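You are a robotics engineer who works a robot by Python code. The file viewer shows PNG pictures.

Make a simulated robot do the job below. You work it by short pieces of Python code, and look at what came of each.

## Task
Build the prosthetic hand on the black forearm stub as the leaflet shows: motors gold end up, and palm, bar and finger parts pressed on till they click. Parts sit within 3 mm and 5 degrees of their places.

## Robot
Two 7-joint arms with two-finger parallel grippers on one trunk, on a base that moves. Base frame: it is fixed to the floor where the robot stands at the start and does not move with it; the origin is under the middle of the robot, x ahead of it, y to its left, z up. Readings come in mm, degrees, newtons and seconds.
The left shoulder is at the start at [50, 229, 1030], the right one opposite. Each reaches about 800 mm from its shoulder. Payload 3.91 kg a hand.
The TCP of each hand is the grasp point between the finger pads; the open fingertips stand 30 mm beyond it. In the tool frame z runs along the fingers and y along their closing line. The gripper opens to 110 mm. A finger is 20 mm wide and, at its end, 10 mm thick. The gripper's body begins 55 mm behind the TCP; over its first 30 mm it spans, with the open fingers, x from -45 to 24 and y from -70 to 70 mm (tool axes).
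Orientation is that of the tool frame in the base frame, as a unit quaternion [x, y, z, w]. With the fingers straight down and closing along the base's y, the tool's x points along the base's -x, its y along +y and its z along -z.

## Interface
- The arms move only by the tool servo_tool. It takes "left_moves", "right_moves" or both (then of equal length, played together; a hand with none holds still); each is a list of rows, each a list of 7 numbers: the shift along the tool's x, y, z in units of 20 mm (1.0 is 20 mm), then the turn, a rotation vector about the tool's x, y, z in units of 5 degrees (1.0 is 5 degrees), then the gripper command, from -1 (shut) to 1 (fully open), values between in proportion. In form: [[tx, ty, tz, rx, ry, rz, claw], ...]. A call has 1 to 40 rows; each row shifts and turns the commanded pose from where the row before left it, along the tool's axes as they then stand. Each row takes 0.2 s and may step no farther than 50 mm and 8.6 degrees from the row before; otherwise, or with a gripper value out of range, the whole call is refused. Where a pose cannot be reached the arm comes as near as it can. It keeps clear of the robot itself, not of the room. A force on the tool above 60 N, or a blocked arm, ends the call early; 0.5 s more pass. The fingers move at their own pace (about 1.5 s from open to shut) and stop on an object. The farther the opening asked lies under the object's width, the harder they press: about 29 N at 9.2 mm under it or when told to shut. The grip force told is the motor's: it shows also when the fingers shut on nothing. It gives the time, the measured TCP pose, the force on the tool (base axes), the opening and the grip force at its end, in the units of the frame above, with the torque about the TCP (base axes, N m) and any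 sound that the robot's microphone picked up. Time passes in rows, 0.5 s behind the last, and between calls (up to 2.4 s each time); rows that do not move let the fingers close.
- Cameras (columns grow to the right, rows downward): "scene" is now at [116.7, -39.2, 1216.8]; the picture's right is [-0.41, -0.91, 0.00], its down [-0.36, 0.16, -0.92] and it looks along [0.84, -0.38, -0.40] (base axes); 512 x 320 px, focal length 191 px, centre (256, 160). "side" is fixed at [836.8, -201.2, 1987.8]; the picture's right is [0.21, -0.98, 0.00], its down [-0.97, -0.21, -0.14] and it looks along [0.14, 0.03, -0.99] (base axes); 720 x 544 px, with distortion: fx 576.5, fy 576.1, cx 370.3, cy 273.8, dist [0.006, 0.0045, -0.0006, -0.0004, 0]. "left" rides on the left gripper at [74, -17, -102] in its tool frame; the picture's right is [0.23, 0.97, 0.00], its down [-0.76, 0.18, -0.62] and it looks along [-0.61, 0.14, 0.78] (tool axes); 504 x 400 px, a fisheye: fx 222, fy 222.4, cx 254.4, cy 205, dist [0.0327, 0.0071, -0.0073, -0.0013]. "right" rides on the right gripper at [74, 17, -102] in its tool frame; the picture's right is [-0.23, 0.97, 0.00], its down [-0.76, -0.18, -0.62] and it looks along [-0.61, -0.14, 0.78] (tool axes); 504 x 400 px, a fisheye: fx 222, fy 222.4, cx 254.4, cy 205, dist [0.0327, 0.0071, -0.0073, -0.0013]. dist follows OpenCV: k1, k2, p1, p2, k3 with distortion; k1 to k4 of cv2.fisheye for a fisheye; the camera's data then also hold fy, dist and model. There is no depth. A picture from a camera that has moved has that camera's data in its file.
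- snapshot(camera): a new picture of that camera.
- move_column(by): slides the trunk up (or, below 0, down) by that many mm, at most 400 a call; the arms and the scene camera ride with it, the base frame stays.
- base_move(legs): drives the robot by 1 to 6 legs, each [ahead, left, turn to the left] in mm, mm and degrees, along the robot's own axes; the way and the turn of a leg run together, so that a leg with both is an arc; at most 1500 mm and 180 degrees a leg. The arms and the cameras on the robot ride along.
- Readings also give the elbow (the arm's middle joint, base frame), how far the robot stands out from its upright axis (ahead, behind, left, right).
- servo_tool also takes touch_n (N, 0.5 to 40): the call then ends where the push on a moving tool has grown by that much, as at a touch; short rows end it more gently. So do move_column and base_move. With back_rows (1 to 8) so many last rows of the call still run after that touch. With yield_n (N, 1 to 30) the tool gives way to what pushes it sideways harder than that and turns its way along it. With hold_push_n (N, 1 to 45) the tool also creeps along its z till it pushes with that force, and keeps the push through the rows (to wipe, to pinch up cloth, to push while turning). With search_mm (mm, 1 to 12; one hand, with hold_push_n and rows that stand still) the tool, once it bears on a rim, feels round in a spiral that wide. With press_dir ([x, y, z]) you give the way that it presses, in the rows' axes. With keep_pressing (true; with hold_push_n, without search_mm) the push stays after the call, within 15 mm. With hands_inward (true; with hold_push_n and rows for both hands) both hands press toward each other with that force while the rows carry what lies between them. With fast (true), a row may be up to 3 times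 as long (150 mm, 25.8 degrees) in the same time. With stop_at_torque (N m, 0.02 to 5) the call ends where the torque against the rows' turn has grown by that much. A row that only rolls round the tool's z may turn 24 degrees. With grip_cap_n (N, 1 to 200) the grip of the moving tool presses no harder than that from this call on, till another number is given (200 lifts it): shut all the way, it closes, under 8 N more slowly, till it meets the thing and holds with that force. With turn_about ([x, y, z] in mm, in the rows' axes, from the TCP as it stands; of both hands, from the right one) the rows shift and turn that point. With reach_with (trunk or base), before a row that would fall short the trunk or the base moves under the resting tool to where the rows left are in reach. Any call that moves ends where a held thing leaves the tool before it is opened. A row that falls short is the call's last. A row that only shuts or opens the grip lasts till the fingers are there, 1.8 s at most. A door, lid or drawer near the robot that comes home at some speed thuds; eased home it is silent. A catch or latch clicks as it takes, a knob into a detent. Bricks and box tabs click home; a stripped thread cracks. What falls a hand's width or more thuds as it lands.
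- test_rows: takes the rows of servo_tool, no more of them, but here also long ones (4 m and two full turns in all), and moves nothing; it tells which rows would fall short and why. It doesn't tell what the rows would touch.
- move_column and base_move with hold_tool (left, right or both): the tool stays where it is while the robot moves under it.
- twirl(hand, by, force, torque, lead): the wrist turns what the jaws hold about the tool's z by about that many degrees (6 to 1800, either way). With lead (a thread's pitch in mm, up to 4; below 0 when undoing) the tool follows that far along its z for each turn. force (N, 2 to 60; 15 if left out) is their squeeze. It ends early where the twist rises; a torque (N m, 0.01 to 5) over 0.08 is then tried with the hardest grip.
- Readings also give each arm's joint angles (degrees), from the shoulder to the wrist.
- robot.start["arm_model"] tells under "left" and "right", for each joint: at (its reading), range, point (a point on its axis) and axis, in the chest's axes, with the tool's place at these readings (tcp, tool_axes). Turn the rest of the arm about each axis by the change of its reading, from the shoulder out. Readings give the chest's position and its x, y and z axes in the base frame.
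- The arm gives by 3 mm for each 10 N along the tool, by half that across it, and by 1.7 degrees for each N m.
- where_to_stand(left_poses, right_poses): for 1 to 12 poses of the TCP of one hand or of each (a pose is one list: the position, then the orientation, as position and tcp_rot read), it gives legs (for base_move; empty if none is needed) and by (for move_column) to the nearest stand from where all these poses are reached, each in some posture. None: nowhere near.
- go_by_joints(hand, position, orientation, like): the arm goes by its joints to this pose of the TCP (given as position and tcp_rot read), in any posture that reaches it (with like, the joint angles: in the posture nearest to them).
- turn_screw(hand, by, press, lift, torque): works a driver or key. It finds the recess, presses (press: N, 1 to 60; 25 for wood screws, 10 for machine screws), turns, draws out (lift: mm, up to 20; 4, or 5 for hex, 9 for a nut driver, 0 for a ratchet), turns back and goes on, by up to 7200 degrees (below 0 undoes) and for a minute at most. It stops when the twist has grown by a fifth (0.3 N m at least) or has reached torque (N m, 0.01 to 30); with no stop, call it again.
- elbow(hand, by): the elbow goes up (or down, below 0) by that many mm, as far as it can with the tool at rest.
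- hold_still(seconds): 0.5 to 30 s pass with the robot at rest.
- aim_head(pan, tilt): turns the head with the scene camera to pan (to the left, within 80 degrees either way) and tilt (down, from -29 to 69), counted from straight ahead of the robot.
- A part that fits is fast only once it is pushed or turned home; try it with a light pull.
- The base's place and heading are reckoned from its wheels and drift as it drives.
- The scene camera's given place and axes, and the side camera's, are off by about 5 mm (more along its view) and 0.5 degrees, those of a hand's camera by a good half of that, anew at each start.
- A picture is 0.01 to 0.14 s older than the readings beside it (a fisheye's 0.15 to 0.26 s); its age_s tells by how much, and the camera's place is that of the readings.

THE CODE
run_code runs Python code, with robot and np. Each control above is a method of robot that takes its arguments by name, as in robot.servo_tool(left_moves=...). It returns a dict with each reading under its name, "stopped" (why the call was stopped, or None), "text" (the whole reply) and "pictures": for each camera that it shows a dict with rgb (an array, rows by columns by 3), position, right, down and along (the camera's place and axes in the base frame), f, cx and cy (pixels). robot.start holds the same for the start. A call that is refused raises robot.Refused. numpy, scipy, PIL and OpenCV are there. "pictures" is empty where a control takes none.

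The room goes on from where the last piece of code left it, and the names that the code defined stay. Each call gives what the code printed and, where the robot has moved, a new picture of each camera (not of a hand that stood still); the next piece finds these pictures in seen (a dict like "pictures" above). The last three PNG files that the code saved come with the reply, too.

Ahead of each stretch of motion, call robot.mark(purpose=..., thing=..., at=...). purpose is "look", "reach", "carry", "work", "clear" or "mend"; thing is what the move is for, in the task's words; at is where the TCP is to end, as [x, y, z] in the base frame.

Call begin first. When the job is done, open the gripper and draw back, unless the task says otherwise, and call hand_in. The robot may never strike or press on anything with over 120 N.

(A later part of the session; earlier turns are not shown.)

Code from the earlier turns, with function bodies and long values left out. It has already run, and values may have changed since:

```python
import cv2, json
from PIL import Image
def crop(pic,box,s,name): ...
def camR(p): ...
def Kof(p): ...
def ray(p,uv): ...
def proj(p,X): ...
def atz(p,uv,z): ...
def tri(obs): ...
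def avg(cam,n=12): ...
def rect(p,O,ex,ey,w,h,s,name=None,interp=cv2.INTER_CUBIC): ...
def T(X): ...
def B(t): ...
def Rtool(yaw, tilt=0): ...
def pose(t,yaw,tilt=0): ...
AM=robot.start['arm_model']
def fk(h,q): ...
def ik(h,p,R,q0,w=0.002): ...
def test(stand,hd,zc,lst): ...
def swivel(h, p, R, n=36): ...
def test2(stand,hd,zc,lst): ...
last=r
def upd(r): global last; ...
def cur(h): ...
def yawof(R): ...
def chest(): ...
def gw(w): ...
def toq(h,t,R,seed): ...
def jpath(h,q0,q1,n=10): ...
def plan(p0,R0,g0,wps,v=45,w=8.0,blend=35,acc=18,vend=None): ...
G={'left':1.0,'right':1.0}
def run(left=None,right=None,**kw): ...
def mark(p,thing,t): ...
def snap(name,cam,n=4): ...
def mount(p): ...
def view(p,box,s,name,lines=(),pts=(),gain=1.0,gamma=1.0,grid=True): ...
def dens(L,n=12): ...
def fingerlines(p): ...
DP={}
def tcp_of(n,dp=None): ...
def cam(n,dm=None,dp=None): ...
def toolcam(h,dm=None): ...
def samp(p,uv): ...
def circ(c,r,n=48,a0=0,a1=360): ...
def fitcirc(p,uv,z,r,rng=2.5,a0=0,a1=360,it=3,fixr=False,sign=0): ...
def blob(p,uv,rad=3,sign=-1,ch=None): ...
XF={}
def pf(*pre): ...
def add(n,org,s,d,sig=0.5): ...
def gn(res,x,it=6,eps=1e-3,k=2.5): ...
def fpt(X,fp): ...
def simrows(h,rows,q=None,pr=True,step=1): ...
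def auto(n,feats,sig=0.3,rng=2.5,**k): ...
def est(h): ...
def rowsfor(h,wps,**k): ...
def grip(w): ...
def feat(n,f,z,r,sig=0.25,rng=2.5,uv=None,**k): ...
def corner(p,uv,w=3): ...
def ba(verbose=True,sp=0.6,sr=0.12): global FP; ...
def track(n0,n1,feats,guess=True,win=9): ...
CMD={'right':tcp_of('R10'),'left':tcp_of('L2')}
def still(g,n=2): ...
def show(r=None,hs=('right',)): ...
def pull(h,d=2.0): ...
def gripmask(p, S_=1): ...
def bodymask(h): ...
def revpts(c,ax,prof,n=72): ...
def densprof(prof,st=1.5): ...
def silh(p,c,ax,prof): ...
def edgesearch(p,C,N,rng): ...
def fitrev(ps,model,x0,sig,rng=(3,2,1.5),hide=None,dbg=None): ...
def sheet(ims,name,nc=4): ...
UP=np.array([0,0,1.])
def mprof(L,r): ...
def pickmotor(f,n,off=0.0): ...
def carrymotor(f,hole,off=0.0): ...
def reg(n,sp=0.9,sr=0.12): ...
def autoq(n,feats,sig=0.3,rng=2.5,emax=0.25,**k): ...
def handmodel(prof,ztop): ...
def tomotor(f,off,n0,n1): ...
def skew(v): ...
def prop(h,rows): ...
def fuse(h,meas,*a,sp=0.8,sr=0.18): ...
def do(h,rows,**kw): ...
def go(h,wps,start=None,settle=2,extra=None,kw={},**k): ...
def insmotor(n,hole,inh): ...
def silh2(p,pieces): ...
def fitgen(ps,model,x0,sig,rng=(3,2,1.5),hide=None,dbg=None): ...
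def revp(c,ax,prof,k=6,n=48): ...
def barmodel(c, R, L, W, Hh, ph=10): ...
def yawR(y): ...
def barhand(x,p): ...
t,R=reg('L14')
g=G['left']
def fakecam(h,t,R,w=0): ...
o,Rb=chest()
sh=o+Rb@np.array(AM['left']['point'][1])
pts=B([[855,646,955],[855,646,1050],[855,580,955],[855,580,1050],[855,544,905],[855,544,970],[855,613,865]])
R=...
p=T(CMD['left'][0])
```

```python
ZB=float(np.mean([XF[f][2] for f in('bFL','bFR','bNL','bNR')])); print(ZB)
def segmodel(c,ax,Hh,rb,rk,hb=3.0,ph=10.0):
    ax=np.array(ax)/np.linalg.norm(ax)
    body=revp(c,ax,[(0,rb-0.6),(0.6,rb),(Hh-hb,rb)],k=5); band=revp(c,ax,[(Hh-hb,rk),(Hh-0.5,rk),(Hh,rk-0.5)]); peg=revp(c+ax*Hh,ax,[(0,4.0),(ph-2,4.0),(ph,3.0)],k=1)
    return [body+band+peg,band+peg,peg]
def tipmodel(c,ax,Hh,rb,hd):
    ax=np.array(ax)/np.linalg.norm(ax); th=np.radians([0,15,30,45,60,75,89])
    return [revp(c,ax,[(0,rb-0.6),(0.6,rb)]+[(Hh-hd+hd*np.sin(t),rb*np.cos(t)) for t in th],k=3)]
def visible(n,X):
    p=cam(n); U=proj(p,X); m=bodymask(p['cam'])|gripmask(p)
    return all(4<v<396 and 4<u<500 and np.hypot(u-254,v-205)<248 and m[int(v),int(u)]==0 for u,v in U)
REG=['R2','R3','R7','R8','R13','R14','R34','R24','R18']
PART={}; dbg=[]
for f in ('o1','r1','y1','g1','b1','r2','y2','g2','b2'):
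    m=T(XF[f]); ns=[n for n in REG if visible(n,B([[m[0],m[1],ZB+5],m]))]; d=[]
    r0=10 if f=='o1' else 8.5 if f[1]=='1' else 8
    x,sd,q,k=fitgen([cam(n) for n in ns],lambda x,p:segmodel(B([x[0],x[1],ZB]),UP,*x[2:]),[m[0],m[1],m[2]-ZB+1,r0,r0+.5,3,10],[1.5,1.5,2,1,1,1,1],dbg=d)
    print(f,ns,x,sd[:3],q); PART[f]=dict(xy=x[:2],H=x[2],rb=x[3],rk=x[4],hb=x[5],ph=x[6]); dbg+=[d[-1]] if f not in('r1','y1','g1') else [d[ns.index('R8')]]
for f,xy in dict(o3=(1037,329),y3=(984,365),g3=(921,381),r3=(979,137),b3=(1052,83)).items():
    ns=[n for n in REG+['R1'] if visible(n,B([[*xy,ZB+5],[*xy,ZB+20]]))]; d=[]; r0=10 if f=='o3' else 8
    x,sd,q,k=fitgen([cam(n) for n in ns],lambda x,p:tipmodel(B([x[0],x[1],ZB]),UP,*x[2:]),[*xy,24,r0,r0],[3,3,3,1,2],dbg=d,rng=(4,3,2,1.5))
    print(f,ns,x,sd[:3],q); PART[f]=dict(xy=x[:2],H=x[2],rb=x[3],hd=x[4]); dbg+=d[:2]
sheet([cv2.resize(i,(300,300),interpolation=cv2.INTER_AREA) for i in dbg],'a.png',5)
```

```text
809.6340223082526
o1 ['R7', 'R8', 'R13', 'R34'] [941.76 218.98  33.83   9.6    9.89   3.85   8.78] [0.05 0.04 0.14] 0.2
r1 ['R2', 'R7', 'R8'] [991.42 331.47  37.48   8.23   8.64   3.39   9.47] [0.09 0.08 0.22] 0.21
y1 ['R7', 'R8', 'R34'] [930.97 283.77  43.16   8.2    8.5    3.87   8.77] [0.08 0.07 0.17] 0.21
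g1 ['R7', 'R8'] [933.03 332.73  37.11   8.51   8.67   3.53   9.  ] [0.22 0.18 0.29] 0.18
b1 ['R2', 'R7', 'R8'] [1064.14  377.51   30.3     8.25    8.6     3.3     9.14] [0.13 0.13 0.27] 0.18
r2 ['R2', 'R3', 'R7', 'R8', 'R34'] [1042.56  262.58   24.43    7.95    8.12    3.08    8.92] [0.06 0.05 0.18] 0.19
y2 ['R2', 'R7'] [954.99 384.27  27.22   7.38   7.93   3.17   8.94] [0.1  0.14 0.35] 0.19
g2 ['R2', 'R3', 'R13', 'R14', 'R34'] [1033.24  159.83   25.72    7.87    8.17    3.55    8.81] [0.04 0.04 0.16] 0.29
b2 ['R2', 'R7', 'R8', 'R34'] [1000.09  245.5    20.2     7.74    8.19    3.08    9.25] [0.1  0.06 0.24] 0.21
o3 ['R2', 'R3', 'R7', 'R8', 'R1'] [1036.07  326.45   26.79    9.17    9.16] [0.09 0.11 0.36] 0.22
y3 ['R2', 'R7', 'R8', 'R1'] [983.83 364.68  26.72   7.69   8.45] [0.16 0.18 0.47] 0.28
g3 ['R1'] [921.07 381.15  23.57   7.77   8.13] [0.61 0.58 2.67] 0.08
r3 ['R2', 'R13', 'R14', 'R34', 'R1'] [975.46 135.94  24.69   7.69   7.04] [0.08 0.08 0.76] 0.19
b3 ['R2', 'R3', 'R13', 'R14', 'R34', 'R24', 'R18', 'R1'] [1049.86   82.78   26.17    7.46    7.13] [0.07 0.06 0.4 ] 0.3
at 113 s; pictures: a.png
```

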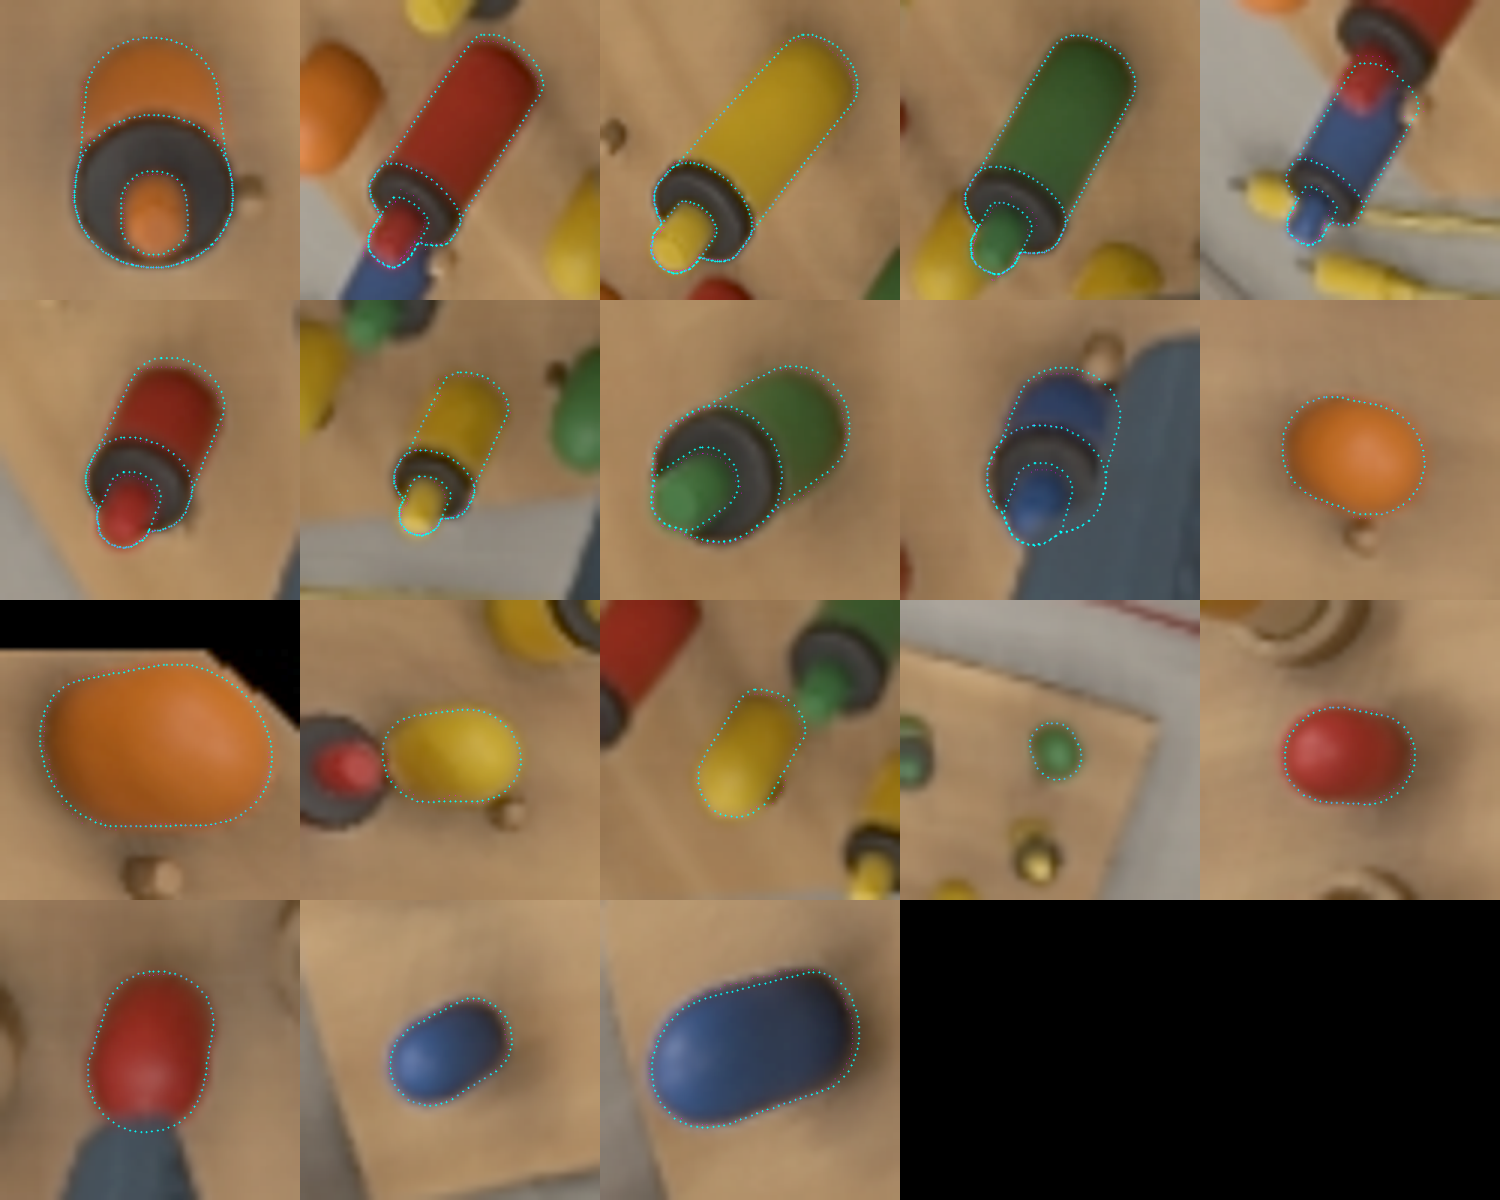

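```python
ZB=810.4
for f,d in PART.items(): d['H']-=0.8
track('L14','L15',['TP','sFR','sNR','sFL','pFR','pNR'],guess=False,win=11)
p=cam('L16')
add('L16',(60,90),8,dict(sFL=(981,205),pFL=(1063,238),pFR=(625,391)),0.4)
view(p,(95,40,205,140),9,'b.png',pts=[XF[f] for f in('sFL','sNL','sNR','sFR','pFL','pNL','pNR','pFR')])
ba(verbose=['L14','L15','L16']); pf('TP','H')
dbg=[]; bx=fitgen([cam('L14'),cam('L15'),cam('L16')],lambda x,p:barmodel(B([x[0],x[1],x[3]]),yawR(x[2]),90.5,29.2,15.6,9.2),[855.2,613.5,270.5,940],[2,2,1,1],dbg=dbg); print(bx)
def pegm(c,ph=9.2): return [revp(c,UP,[(0,4.0),(ph-2,4.0),(ph,3.0)],k=1)]
for n in('R26','R31','R20'): reg(n)
tx=fitgen([cam(n) for n in('R12','R15','R26','R31','L15')],lambda x,p:pegm(B(x)),[855.5,544.5,910],[1,1,3],dbg=dbg); print(tx); sheet(dbg,'a.png')
```

```text
TP [279.64  61.64] [279.42  62.27] [1] [3.69]
sFR [222.18  64.91] [222.08  65.38] [1] [7.56]
sNR [307.09  86.  ] [306.86  86.34] [1] [7.6]
sFL [208.55 142.  ] [208.89 142.45] [1] [5.28]
pFR [213.09  51.09] [212.92  51.51] [1] [4.73]
pNR [321.27  78.55] [321.17  78.71] [1] [5.6]
mount R [ 2.1  -4.19 -0.36  0.1  -0.   -0.22] L [-1.31  0.19 -0.63  0.12  0.15  0.18] FP [-0.55  0.8  -0.11]
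L14 6 rms 0.09 dp [-0.1   0.47  0.01] [0.02 0.   0.05] []
L15 6 rms 0.07 dp [-0.11  0.4  -0.08] [ 0.01  0.01 -0.02] []
L16 3 rms 0.14 dp [-0.29 -0.13 -0.07] [-0.01  0.06 -0.03] []
H1 [855.22 580.25 939.12] +- [0.27 0.27 0.35]
H2 [855.08 602.15 939.12] +- [0.29 0.29 0.35]
H3 [854.89 624.07 939.13] +- [0.33 0.34 0.35]
H4 [854.89 646.14 939.13] +- [0.45 0.46 0.36]
TP [855.54 544.4  914.42] +- [0.26 0.29 1.01]
(array([855.26, 613.54, 270.51, 940.11]), array([0.03, 0.06, 0.05, 0.09]), 0.3, 283)
  reg R26 dp [-0.24 -0.16  0.05] [-0.01 -0.    0.01] res {'H1': 0.1, 'TP': 0.1, 'H2': 0.1} tcp [ 855.61  598.29 1014.32] z [-0.19  0.02] yaw 269.87
  reg R31 dp [ 0.2  -0.04  0.11] [-0.02  0.   -0.01] res {'H1': 0.0, 'pFR': 0.3, 'pNR': 0.0} tcp [ 855.18  579.95 1012.23] z [ 0.11 -0.06] yaw 270.04
  reg R20 dp [-0.42 -0.35  0.54] [-0.03  0.01  0.01] res {'H1': 0.0, 'H2': 0.1, 'TP': 0.1, 'H3': 0.1} tcp [ 855.58  628.92 1010.94] z [-0.05  0.08] yaw 270.09
(array([855.62, 544.5 , 907.76]), array([0.08, 0.08, 0.51]), 0.41, 44)
at 113 s; pictures: b.png, a.png
```

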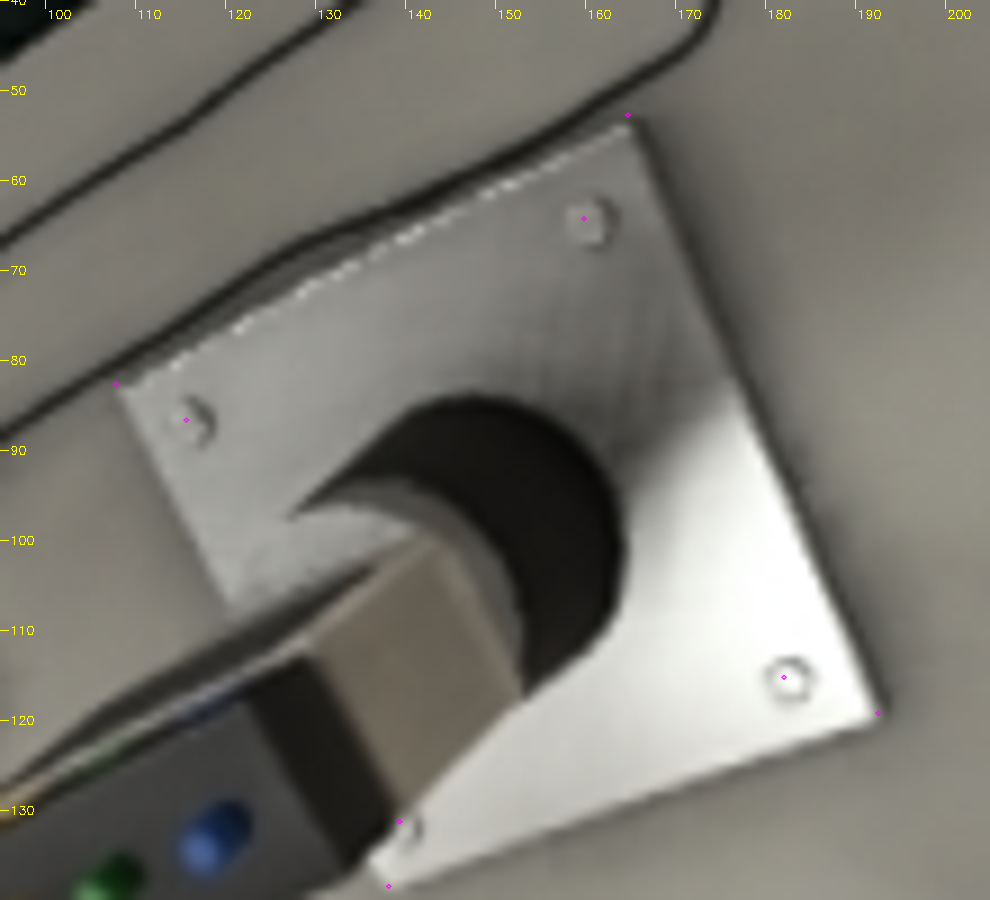

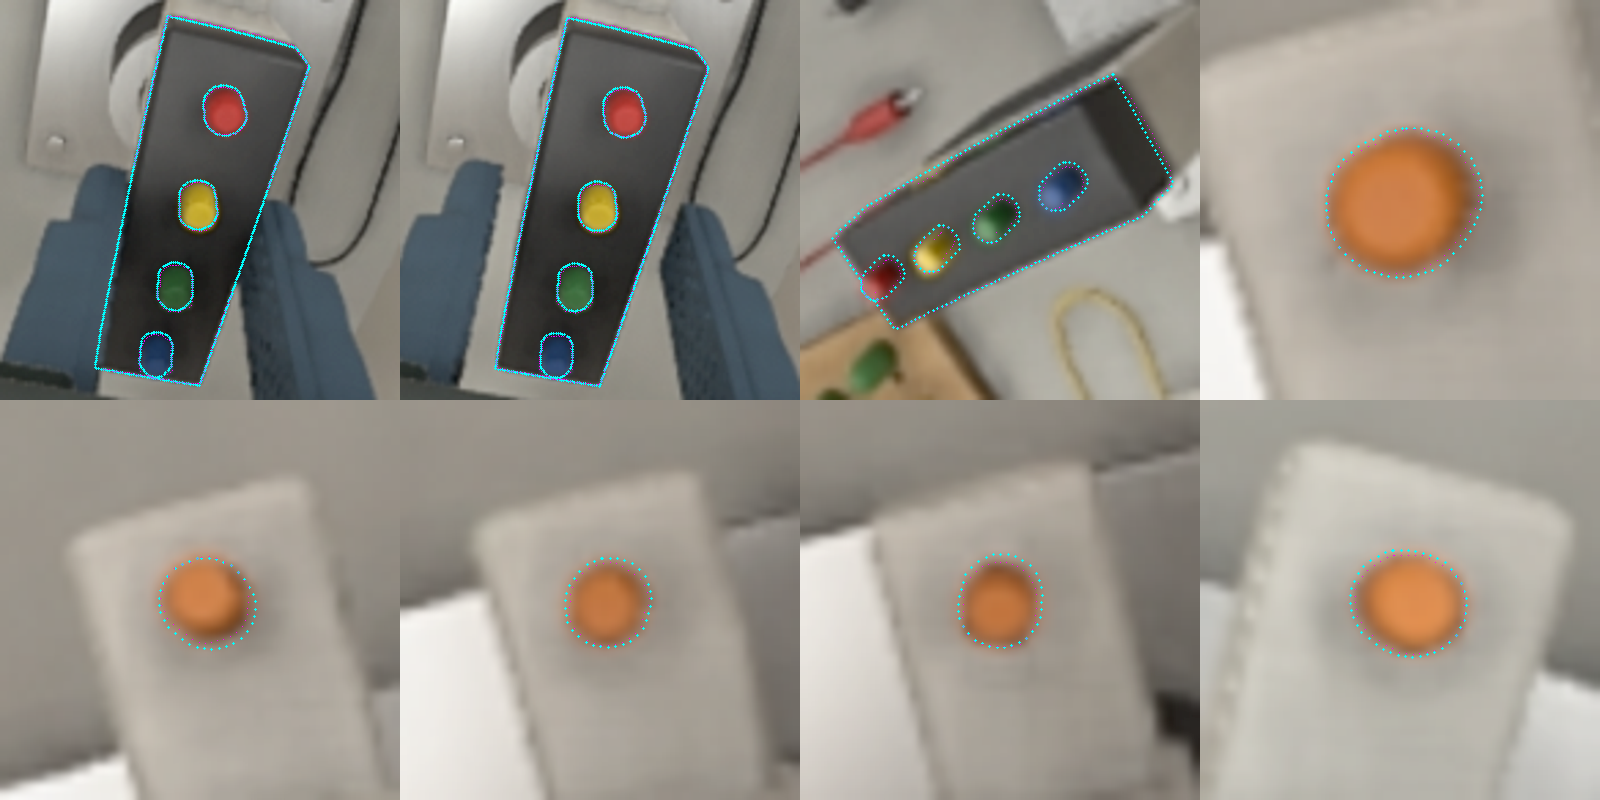

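```python
def boxp(c,R,L,W,Hh,n=12):
    xs=np.linspace(-L/2,L/2,n+1)
    return [c+np.array([[x,y,z] for x in xs[i:i+2] for y in np.linspace(-W/2,W/2,n+1) for z in (0,Hh)])@R.T for i in range(n)]
def maskof(p,pieces,m=None):
    m=np.zeros((400,504),np.uint8) if m is None else m
    for X in pieces: cv2.fillConvexPoly(m,cv2.convexHull(((proj(p,X)-0.5)*16).round().astype(np.int32)),1,8,4)
    return m
BARP=bx[0].copy(); RB=yawR(BARP[2]); BC=B([BARP[0],BARP[1],BARP[3]]); ZBAR=BARP[3]+15.6
STACK={k:dict(xy=T(BC+RB@[x,0,0])[:2],z=ZBAR,parts=[]) for k,x in zip('rygb',(33,11,-11,-33))}
STACK['o']=dict(xy=np.array([855.6,544.5]),z=909.0,parts=[]); print(STACK)
PALM=boxp(B([BARP[0],BARP[1],866]),RB,92,32,74,4); SHELF=boxp(B([855.6,550,885]),RB,38,26,24,2); STUB=revp(B([855.2,613.3,805]),UP,[(0,32),(57,28)],k=2)
def occ(p): return maskof(p,PALM+SHELF+STUB+boxp(BC,RB,92,30,26,4))|gripmask(p)
ns=['R10','R12','R15','R26','R31','L15']; dbg=[]
px=fitgen([cam(n) for n in ns],lambda x,p:[boxp(B([x[0],x[1],x[5]]),yawR(x[2]),x[3],x[4],0.01)],[855,613.5,270.2,128,128,805.5],[1,1,.5,2,2,1],hide=occ,dbg=dbg); print(px)
PLATE=boxp(B([px[0][0],px[0][1],px[0][5]]),yawR(px[0][2]),px[0][3],px[0][4],0.01)
def occ2(p): return maskof(p,PALM+boxp(BC,RB,92,30,26,4))|gripmask(p)
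sx=fitgen([cam(n) for n in ['R12','R15','R26','R31','L15']],lambda x,p:[boxp(B([x[0],x[1]+20,x[3]]),RB,40,x[2],0.01)],[855.6,532.5,24,909],[1,2,2,2],hide=occ2,dbg=dbg); print(sx)
sheet([cv2.resize(i,(300,300),interpolation=cv2.INTER_AREA) for i in dbg],'a.png',4)
```

```text
{'r': {'xy': array([855.56, 580.54]), 'z': np.float64(955.7099825677053), 'parts': []}, 'y': {'xy': array([855.36, 602.54]), 'z': np.float64(955.7099825677053), 'parts': []}, 'g': {'xy': array([855.16, 624.54]), 'z': np.float64(955.7099825677053), 'parts': []}, 'b': {'xy': array([854.96, 646.54]), 'z': np.float64(955.7099825677053), 'parts': []}, 'o': {'xy': array([855.6, 544.5]), 'z': 909.0, 'parts': []}}
(array([854.92, 613.07, 270.24, 127.51, 128.22, 805.55]), array([0.04, 0.14, 0.04, 0.26, 0.22, 0.44]), 0.14, 280)
(array([855.57, 533.65,  23.03, 907.98]), array([0.04, 0.05, 0.09, 0.36]), 0.21, 128)
at 113 s; pictures: a.png
```

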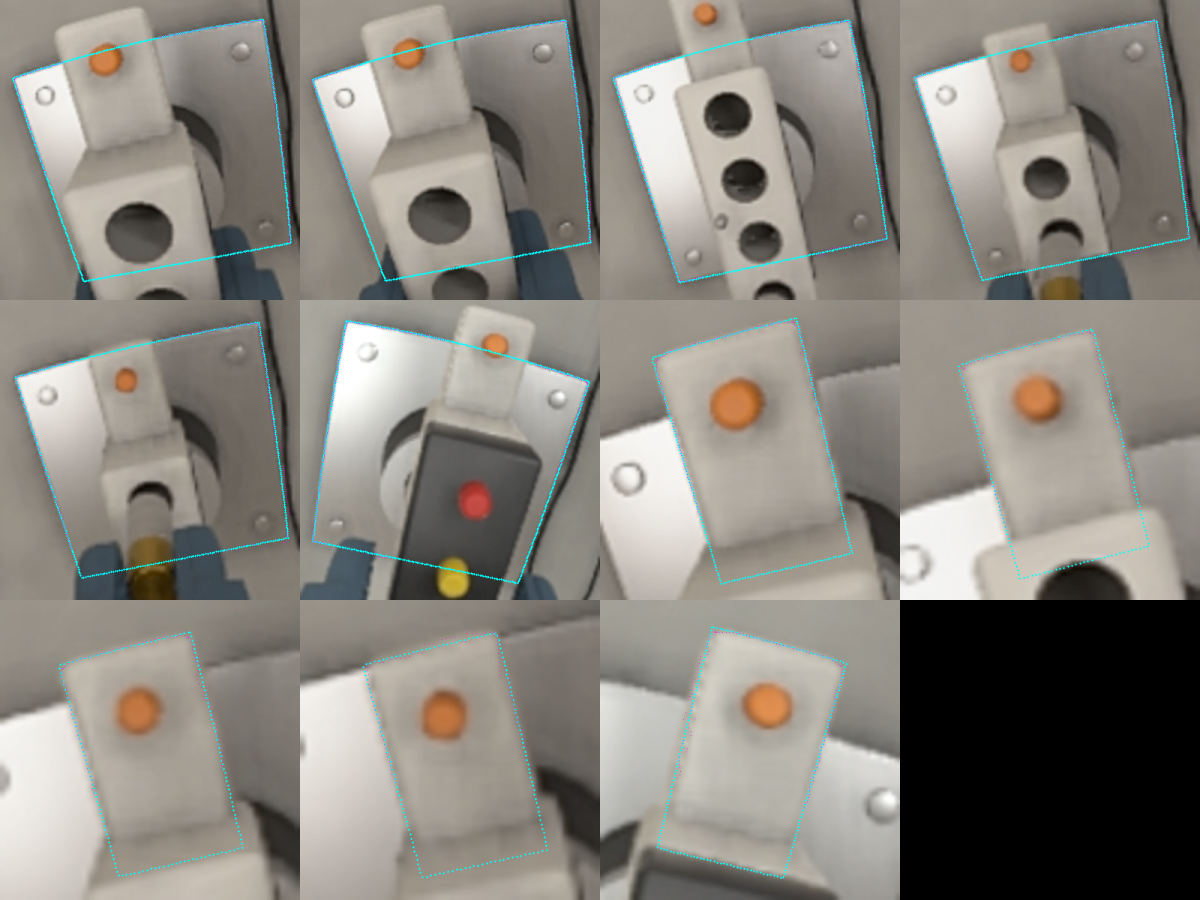

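```python
STACK['o']['z']=908.6
SHELFO=boxp(B([sx[0][0],sx[0][1]+20,sx[0][3]]),RB,40,sx[0][2],0.01)
def pmodel(f,c,ax=UP):
    d=PART[f]
    return tipmodel(c,ax,d['H'],d['rb'],d['hd']) if f[1]=='3' else segmodel(c,ax,d['H'],d['rb'],d['rk'],d['hb'],d['ph'])
def pegm(c,ph=9.2): return revp(c,UP,[(0,3.85),(ph-2,3.85),(ph,2.9)],k=1)
def world():
    # list of (name, outlines, solid) front to back
    W=[]
    for k in 'rygbo':
        s=STACK[k]
        if k=='o': W.append(('bar',[boxp(BC,RB,90.5,29.2,15.6)],None))
        for f,c in s['parts'][::-1]:
            M=pmodel(f,c); W.append((f,M if f==s['parts'][-1][0] else M[:1],None))
        if not s['parts']: W.append(('peg'+k,[pegm(B([*s['xy'],ZBAR if k!='o' else 908.6]))],None))
        if k=='o': W+=[('palm',[],PALM),('shelf',[SHELFO],SHELF),('stub',[],STUB),('plate',[PLATE],None)]
    return W
def wreg(n,held=None,rng=(3,2,1.2),sp=1.0,sr=0.12,W=None,name='w.png',box=(170,20,340,240),s=5):
    W=world() if W is None else W; d=np.zeros(6); sg=np.array([sp]*3+[sr]*3)
    for rg in rng:
        p=cam(n,None,d); m=bodymask(p['cam'])|gripmask(p)
        if held is not None: maskof(p,held(p),m)
        pd=[cam(n,None,d+1e-2*e) for e in np.eye(6)]; Js=[];ds=[];ws=[];Cs=[];Ns=[];nm=[]
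        for f,outs,solid in W:
            md=cv2.dilate(m,np.ones((5,5),np.uint8))
            for pieces in outs:
                if proj(p,np.vstack(pieces))[:,1].max()<5: continue
                C,N,j=silh2(p,pieces); X=np.vstack(pieces)[j]; ci=np.clip(C.astype(int),0,[503,399])
                ok=(md[ci[:,1],ci[:,0]]==0)&(np.hypot(C[:,0]-254.4,C[:,1]-205)<250)&(C[:,1]>3)
                if ok.sum()<3: continue
                C,N,X=C[ok],N[ok],X[ok]; U0=proj(p,X); Js.append(np.stack([((proj(q,X)-U0)*N).sum(1)/1e-2 for q in pd],1))
                e,w=edgesearch(p,C,N,rg); ds.append(e); ws.append(w*(0.25 if f=='plate' else 1)); Cs.append(C); Ns.append(N); nm+=[f]*len(C)
            maskof(p,solid if solid is not None else outs[0],m)
        J=np.vstack(Js);e0=np.concatenate(ds);w=np.concatenate(ws);dx=np.zeros(6)
        for k in range(8):
            e=e0-J@dx; ww=w/(1+(e/(0.4 if k>1 else 1.5))**2)/1.5**2
            Hh=(J*ww[:,None]).T@J+np.diag(1/sg**2); dx=np.linalg.solve(Hh,(J*ww[:,None]).T@e0-d/sg**2)
        d=d+dx
    DP[n]=d; t,R=tcp_of(n); e=e0-J@dx; nm=np.array(nm)
    print('  wreg',n,'dp',T(d[:3]),T(d[3:]),'tcp',T(t),'z',T(R.as_matrix()[:,2])[:2]*57.3,'yaw %.2f'%yawof(R),{f:(int(((nm==f)&(w>.07)).sum()),round(float(np.median(np.abs(e[(nm==f)&(w>.07)]))),2)) for f in dict.fromkeys(nm.tolist()) if ((nm==f)&(w>.07)).any()})
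    p=cam(n); im=view(p,box,s,None,gamma=0.75); C=np.vstack(Cs)+np.vstack(Ns)*(J@dx)[:,None]
    for u in C: cv2.circle(im,tuple(map(int,(u-box[:2])*s)),1,(0,255,255),-1)
    if held is not None:
        for u in silh2(p,held(p))[0]: cv2.circle(im,tuple(map(int,(u-box[:2])*s)),1,(255,0,255),-1)
    if name: Image.fromarray(im).save(name)
    return t,R
def others(f,p):
    m=gripmask(p); me=np.linalg.norm(B([*PART[f]['xy'],830])-p['position'])
    for g,d in PART.items():
        if g!=f and not d.get('gone') and np.linalg.norm(B([*d['xy'],830])-p['position'])<me and np.linalg.norm(d['xy']-PART[f]['xy'])<90: maskof(p,pmodel(g,B([*d['xy'],ZB]))[0],m)
    return m
def locate(f,n,dbg=None):
    # the part's place as this picture sees it: fit, then put the difference on the hand's pose
    DP[n]=np.zeros(6); xy=PART[f]['xy']
    x,sd,q,k=fitgen(cam(n),lambda x,p:pmodel(f,B(x)),[*xy,ZB],[2,2,0.6],dbg=dbg,hide=lambda p:others(f,p),rng=(3.5,2,1.5))
    print('  locate',f,x,sd,q,k); DP[n]=np.r_[B([*xy,ZB])-B(x),0,0,0]; return tcp_of(n)
INH={}
def heldfn(f,x):
    def fn(p):
        t,R=p['tcp']; return pmodel(f,t+R.apply(x[:3]),R.apply([x[3]/57.3,x[4]/57.3,-1]))
    return fn
def inhand(f,n,x0,sig=(1.5,.5,.5,.4,.3),dbg=None):
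    x,sd,q,k=fitgen(cam(n),lambda x,p:heldfn(f,x)(p),x0,sig,dbg=dbg); print('  inhand',f,x,sd,q,k); return x
def pick(f,n,yaw,ztip,wopen):
    xy=PART[f]['xy']; t=[*xy,ZB+ztip+30]; st=tcp_of(n); mark('reach',NAME[f],t); z0=T(st[0])[2]
    go('right',[([*xy,max(z0-12,t[2]+10)],Rtool(yaw),wopen),(t,None,None)],start=st,settle=1,extra=grip(2*PART[f]['rb']+3)+grip(0),v=14,acc=8,blend=6)
    return T(cur('right')[0])[2]
COL=dict(o='orange',r='red',y='yellow',g='green',b='blue'); NAME={f:'%s finger part (%s)'%(COL[f[0]],{'1':'base','2':'middle','3':'tip'}[f[1]]) for f in PART}
def carry(f,zin,zclear,R=None,gap=8):
    s=STACK[f[0]]; p=T(CMD['right'][0]); R=R or Rtool(270); off=T(R.apply([0,0,zin])); tg=np.array([*s['xy'],s['z']])-off; zh=tg[2]+9.2+gap; zc=max(zclear+zin,zh+12)
    mark('carry',NAME[f],tg); zl=872+zin
    mid=[(p[0]+tg[0])/2*0.5+tg[0]*0.5,(p[1]+tg[1])/2,(zl+zc)/2+15] if p[0]>1000 and p[1]>300 else None
    wps=[([p[0],p[1],zl+8],None,None),([tg[0]+8,min(tg[1]-70,480),zc],R,None),([tg[0],tg[1],zc],R,None),([tg[0],tg[1],zh],None,None)]
    return go('right',wps,blend=28)
dbg=[]; fuse('right',locate('o1','R34',dbg))
z=pick('o1','R34',270,8.5,32)
snap('R35','right'); fuse('right',tcp_of('R35'))
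x=inhand('o1','R35',[0,0,T(tcp_of('R35')[0])[2]-ZB,0,0],dbg=dbg); sheet(dbg,'a.png')
```

```text
locate o1 [941.81 218.56 810.6 ] [0.08 0.23 0.46] 0.2 250
  meas-cmd [-0.78 -0.37 -0.78] [ 0.03 -0.09  0.  ]
right T [942.32 218.12 849.8 ] yaw 270.03 z [0.15 0.05] F [-0.12  0.16  0.1 ] M [ 0.03 -0.01 -0.03] w 20.0 g 29.6 elb [ 786.    3. 1181.]
  t 116.0 []
  meas-cmd [-0.2  -0.85 -0.17] [-0.01 -0.11  0.02]
  inhand o1 [-0.34  0.01 38.63 -0.07  0.08] [0.23 0.15 0.35 0.25 0.24] 0.2 205
at 116 s; pictures: scene, right, side, a.png
```

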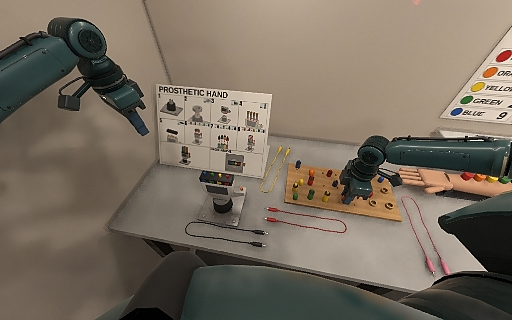

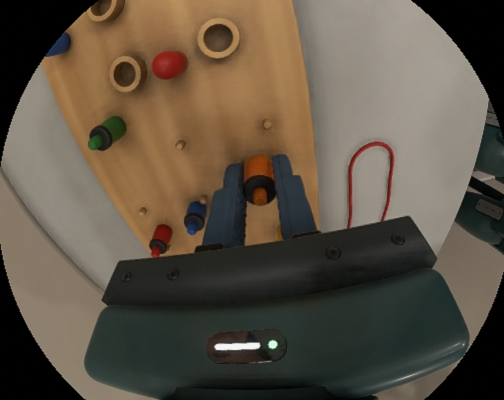

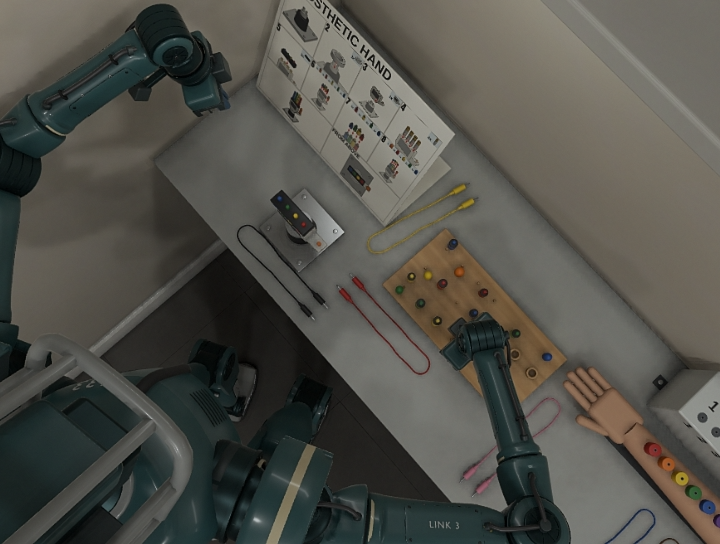

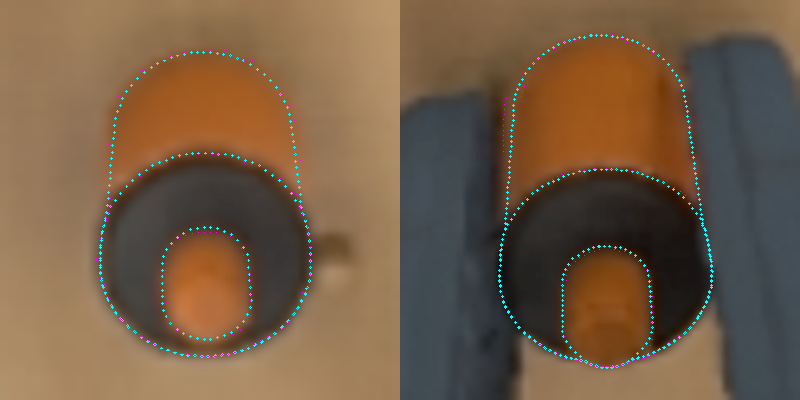

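```python
INH['o1']=x; PART['o1']['gone']=True
carry('o1',x[2],935)
snap('R36','right'); dbg=[]
x=inhand('o1','R36',INH['o1'],(.6,.3,.15,.5,.3),dbg=dbg); INH['o1']=x
t,R=wreg('R36',lambda p:heldfn('o1',x)(p)[0]); fuse('right',(t,R))
print('bottom',T(t+R.apply(x[:3])),'target',STACK['o']['xy'])
```

```text
right T [854.8  545.06 964.3 ] yaw 270.03 z [0.15 0.05] F [-0.37 -0.51  0.6 ] M [ 0.01 -0.03  0.05] w 20.0 g 28.8 elb [ 887.  246. 1156.]
  t 119.1 []
  inhand o1 [ 0.05  0.06 38.57 -0.77 -0.01] [0.16 0.13 0.14 0.26 0.21] 0.27 208
  wreg R36 dp [ 1.14  0.21 -0.44] [ 0.03  0.02 -0.02] tcp [855.73 545.44 964.04] z [0.1  0.07] yaw 269.95 {'pegr': (35, 0.39), 'bar': (13, 0.17), 'pego': (11, 0.73), 'shelf': (68, 0.37), 'plate': (272, 0.19)}
  meas-cmd [ 0.13  0.94 -0.39] [ 0.07 -0.1  -0.05]
bottom [855.73 545.44 925.47] target [855.6 544.5]
at 119 s; pictures: scene, right, side, w.png
```

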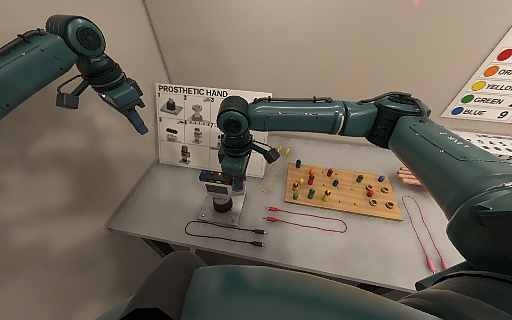

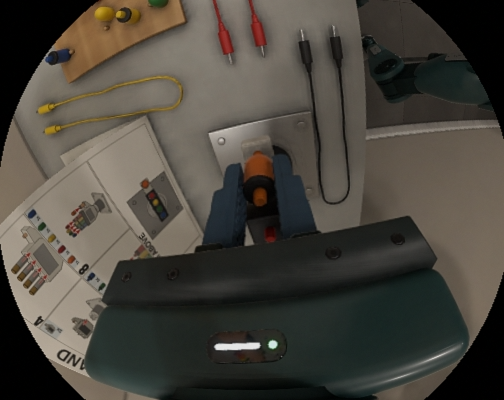

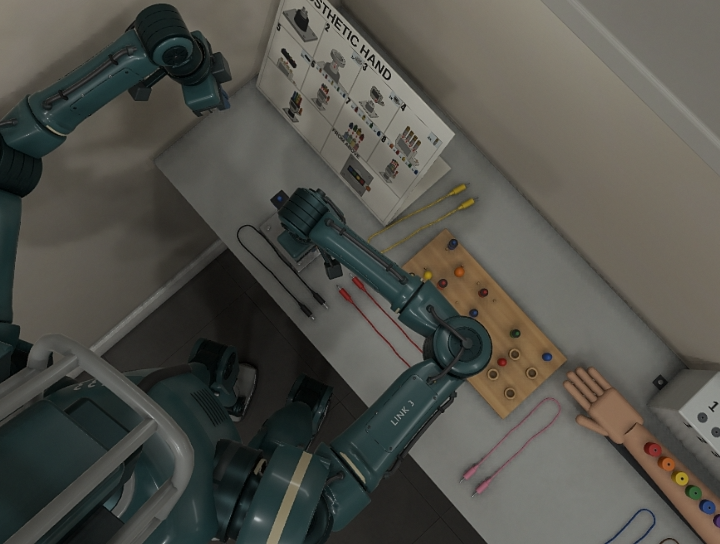

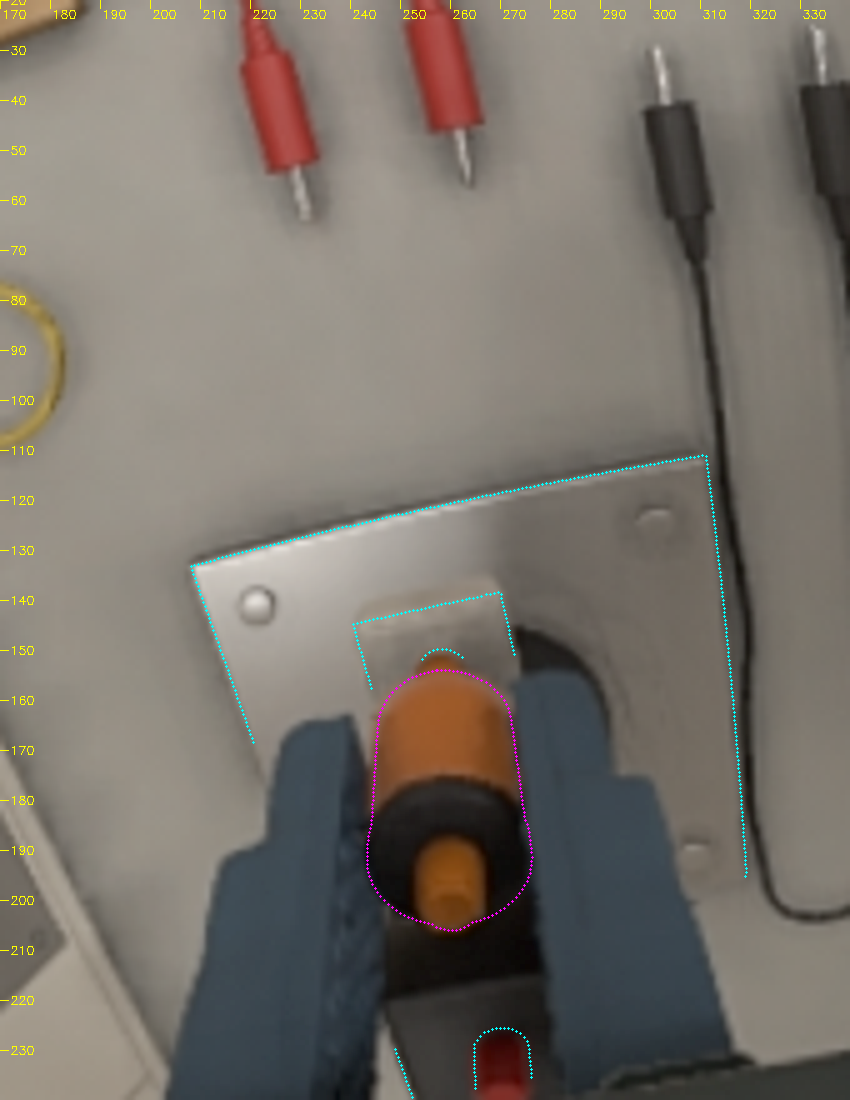

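```python
def place(f,n,R=None,gain=0.85,touch=10):
    s=STACK[f[0]]; x=INH[f]; t,Rn=tcp_of(n); R=R or Rtool(270); b=T(t+Rn.apply(x[:3])); tg=np.array([*s['xy'],s['z']])-T(R.apply(x[:3])); t0=T(t)
    tg[:2]=t0[:2]+gain*(tg[:2]-t0[:2]); print('  bottom',b,'peg',s['xy'],s['z'],'-> tcp',tg)
    mark('work',NAME[f],tg)
    r=go('right',[([tg[0],tg[1],min(t0[2]-2,tg[2]+13)],R,None),([tg[0],tg[1],tg[2]-7],None,None)],start=(t,Rn),settle=0,v=3.2,acc=3,blend=1.5,kw=dict(touch_n=touch))
    print('  seat z expected %.1f got %.1f'%(tg[2],T(cur('right')[0])[2])); return 'snap' in r['text'] or 'click' in r['text']
def pulltest():
    g=G['right']; z0=T(cur('right')[0])[2]; f0=last['right_contact_force'][2]; d=max(1.0,min(4,(4.5+f0)/1.9))
    r=do('right',[[0,0,-d/20,0,0,0,g]]+still(g,3)); z1=T(cur('right')[0])[2]; print('  pull %.1f mm: moved %.1f, force %.1f'%(d,z1-z0,last['right_contact_force'][2]))
    return last['right_contact_force'][2]<-2 
ok=place('o1','R36'); print(ok)
if ok: print(pulltest())
snap('R37','right'); snap('L17','left')
x=inhand('o1','R37',INH['o1'],(.6,.3,.5,.5,.3)); t,R=wreg('R37',lambda p:heldfn('o1',x)(p)[0]); print('bottom',T(t+R.apply(x[:3])))
```

```text
bottom [855.73 545.44 925.47] peg [855.6 544.5] 908.6 -> tcp [855.67 544.68 947.17]
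right T [854.81 543.34 947.1 ] yaw 270.03 z [0.05 0.1 ] F [-3.76 -0.26  1.7 ] M [ 0.05 -0.04 -0.06] w 20.0 g 28.8 elb [ 883.  242. 1148.]
  t 121.5 ['heard: snap', "stopped in row 9 (right hand): the force on the tool changed by as much as was asked; the commanded pose now lies on the row's line, as far along as the tool got"]
  seat z expected 947.2 got 947.1
True
right T [854.94 543.68 950.6 ] yaw 270.03 z [0.1 0.2] F [ 0.26  0.32 -0.2 ] M [-0.03  0.02 -0.02] w 20.0 g 28.9 elb [ 884.  247. 1147.]
  t 122.6 ['heard: pop']
  pull 3.3 mm: moved 3.5, force -0.2
False
  inhand o1 [ 0.26  0.04 38.29 -0.8   0.02] [0.24 0.13 0.34 0.3  0.21] 0.2 204
  wreg R37 dp [1.26 0.31 0.46] [ 0.01 -0.03 -0.  ] tcp [856.31 544.33 951.09] z [0.06 0.16] yaw 269.91 {'bar': (35, 0.1), 'shelf': (53, 0.72), 'plate': (287, 0.11)}
bottom [856.31 544.18 912.8 ]
at 123 s; pictures: scene, right, side, w.png
```

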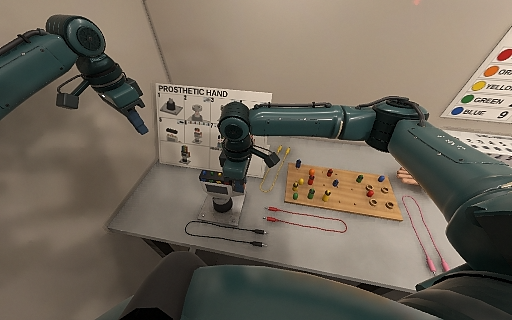

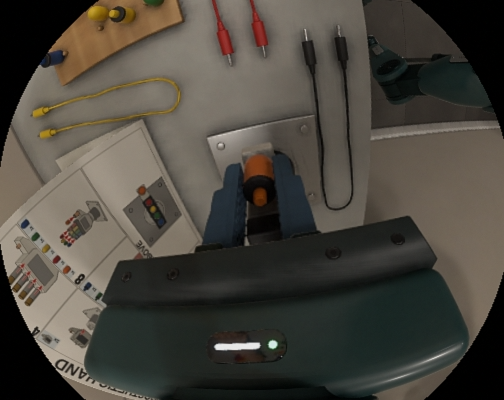

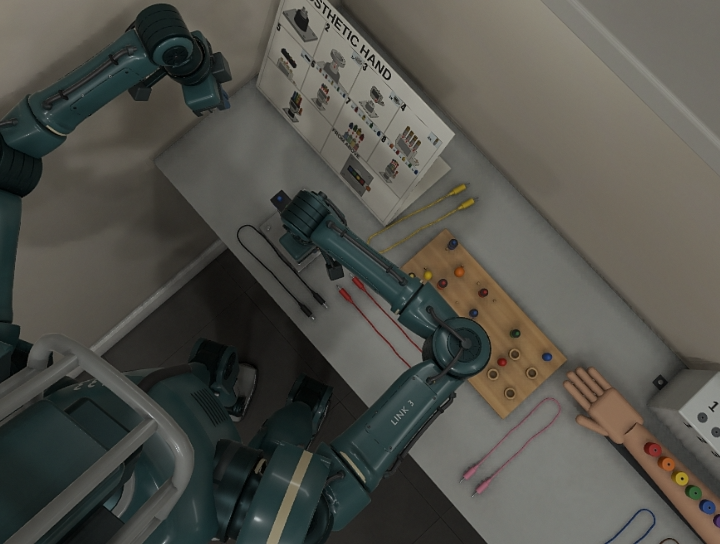

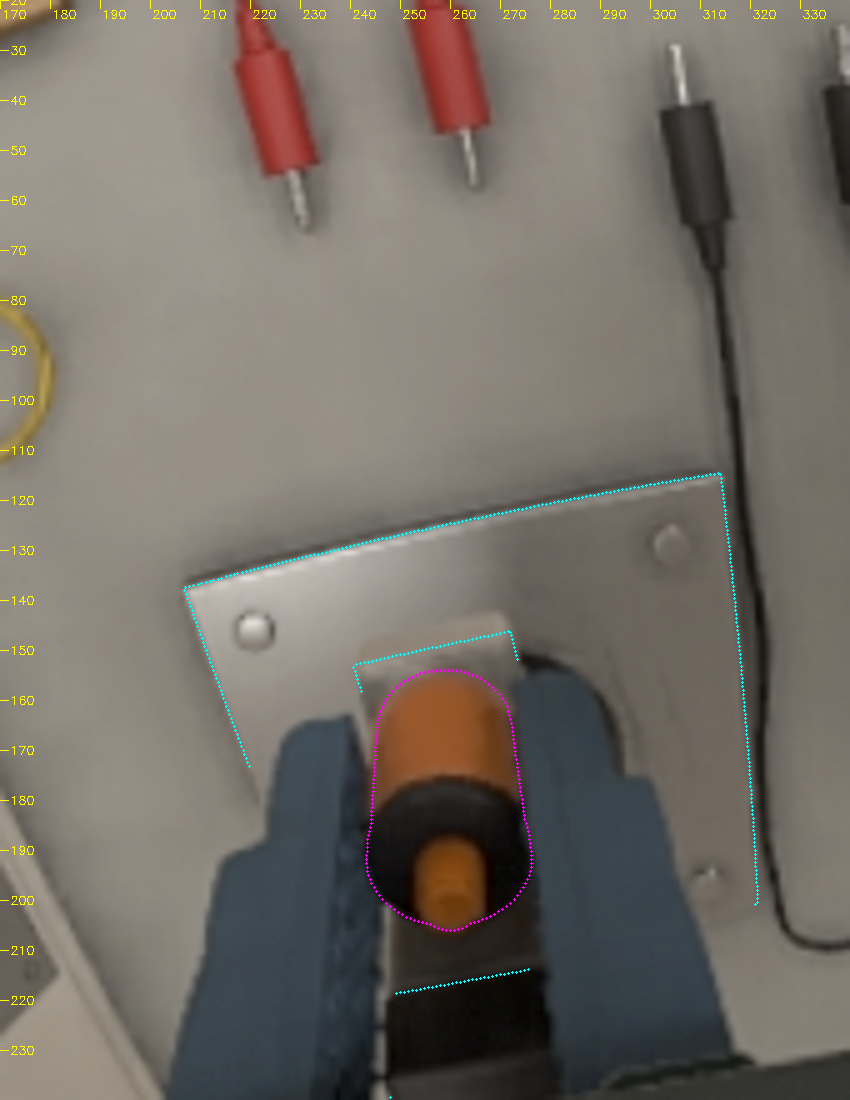

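```python
mark('mend',NAME['o1'],[855.6,544.6,947])
go('right',[([855.6,544.7,961],Rtool(270),None)],start=(t,R),settle=2,v=6,acc=5)
snap('R38','right'); x=inhand('o1','R38',INH['o1'],(.6,.3,.15,.5,.3)); INH['o1']=x; t,R=wreg('R38',lambda p:heldfn('o1',x)(p)[0]); print('bottom',T(t+R.apply(x[:3])))
```

```text
right T [853.75 544.3  959.8 ] yaw 270.03 z [0.15 0.05] F [-0.04  0.22  0.1 ] M [0.   0.   0.04] w 20.0 g 28.8 elb [ 885.  243. 1150.]
  t 123.6 []
  inhand o1 [ 0.2   0.03 38.53 -0.96 -0.04] [0.16 0.13 0.14 0.26 0.21] 0.2 208
  wreg R38 dp [ 0.64  0.41 -0.49] [ 0.05  0.01 -0.  ] tcp [854.88 544.65 959.24] z [0.08 0.09] yaw 269.95 {'pegr': (20, 0.52), 'bar': (25, 0.17), 'shelf': (64, 0.65), 'plate': (276, 0.21)}
bottom [854.91 544.51 920.7 ]
at 124 s; pictures: scene, right, side, w.png
```

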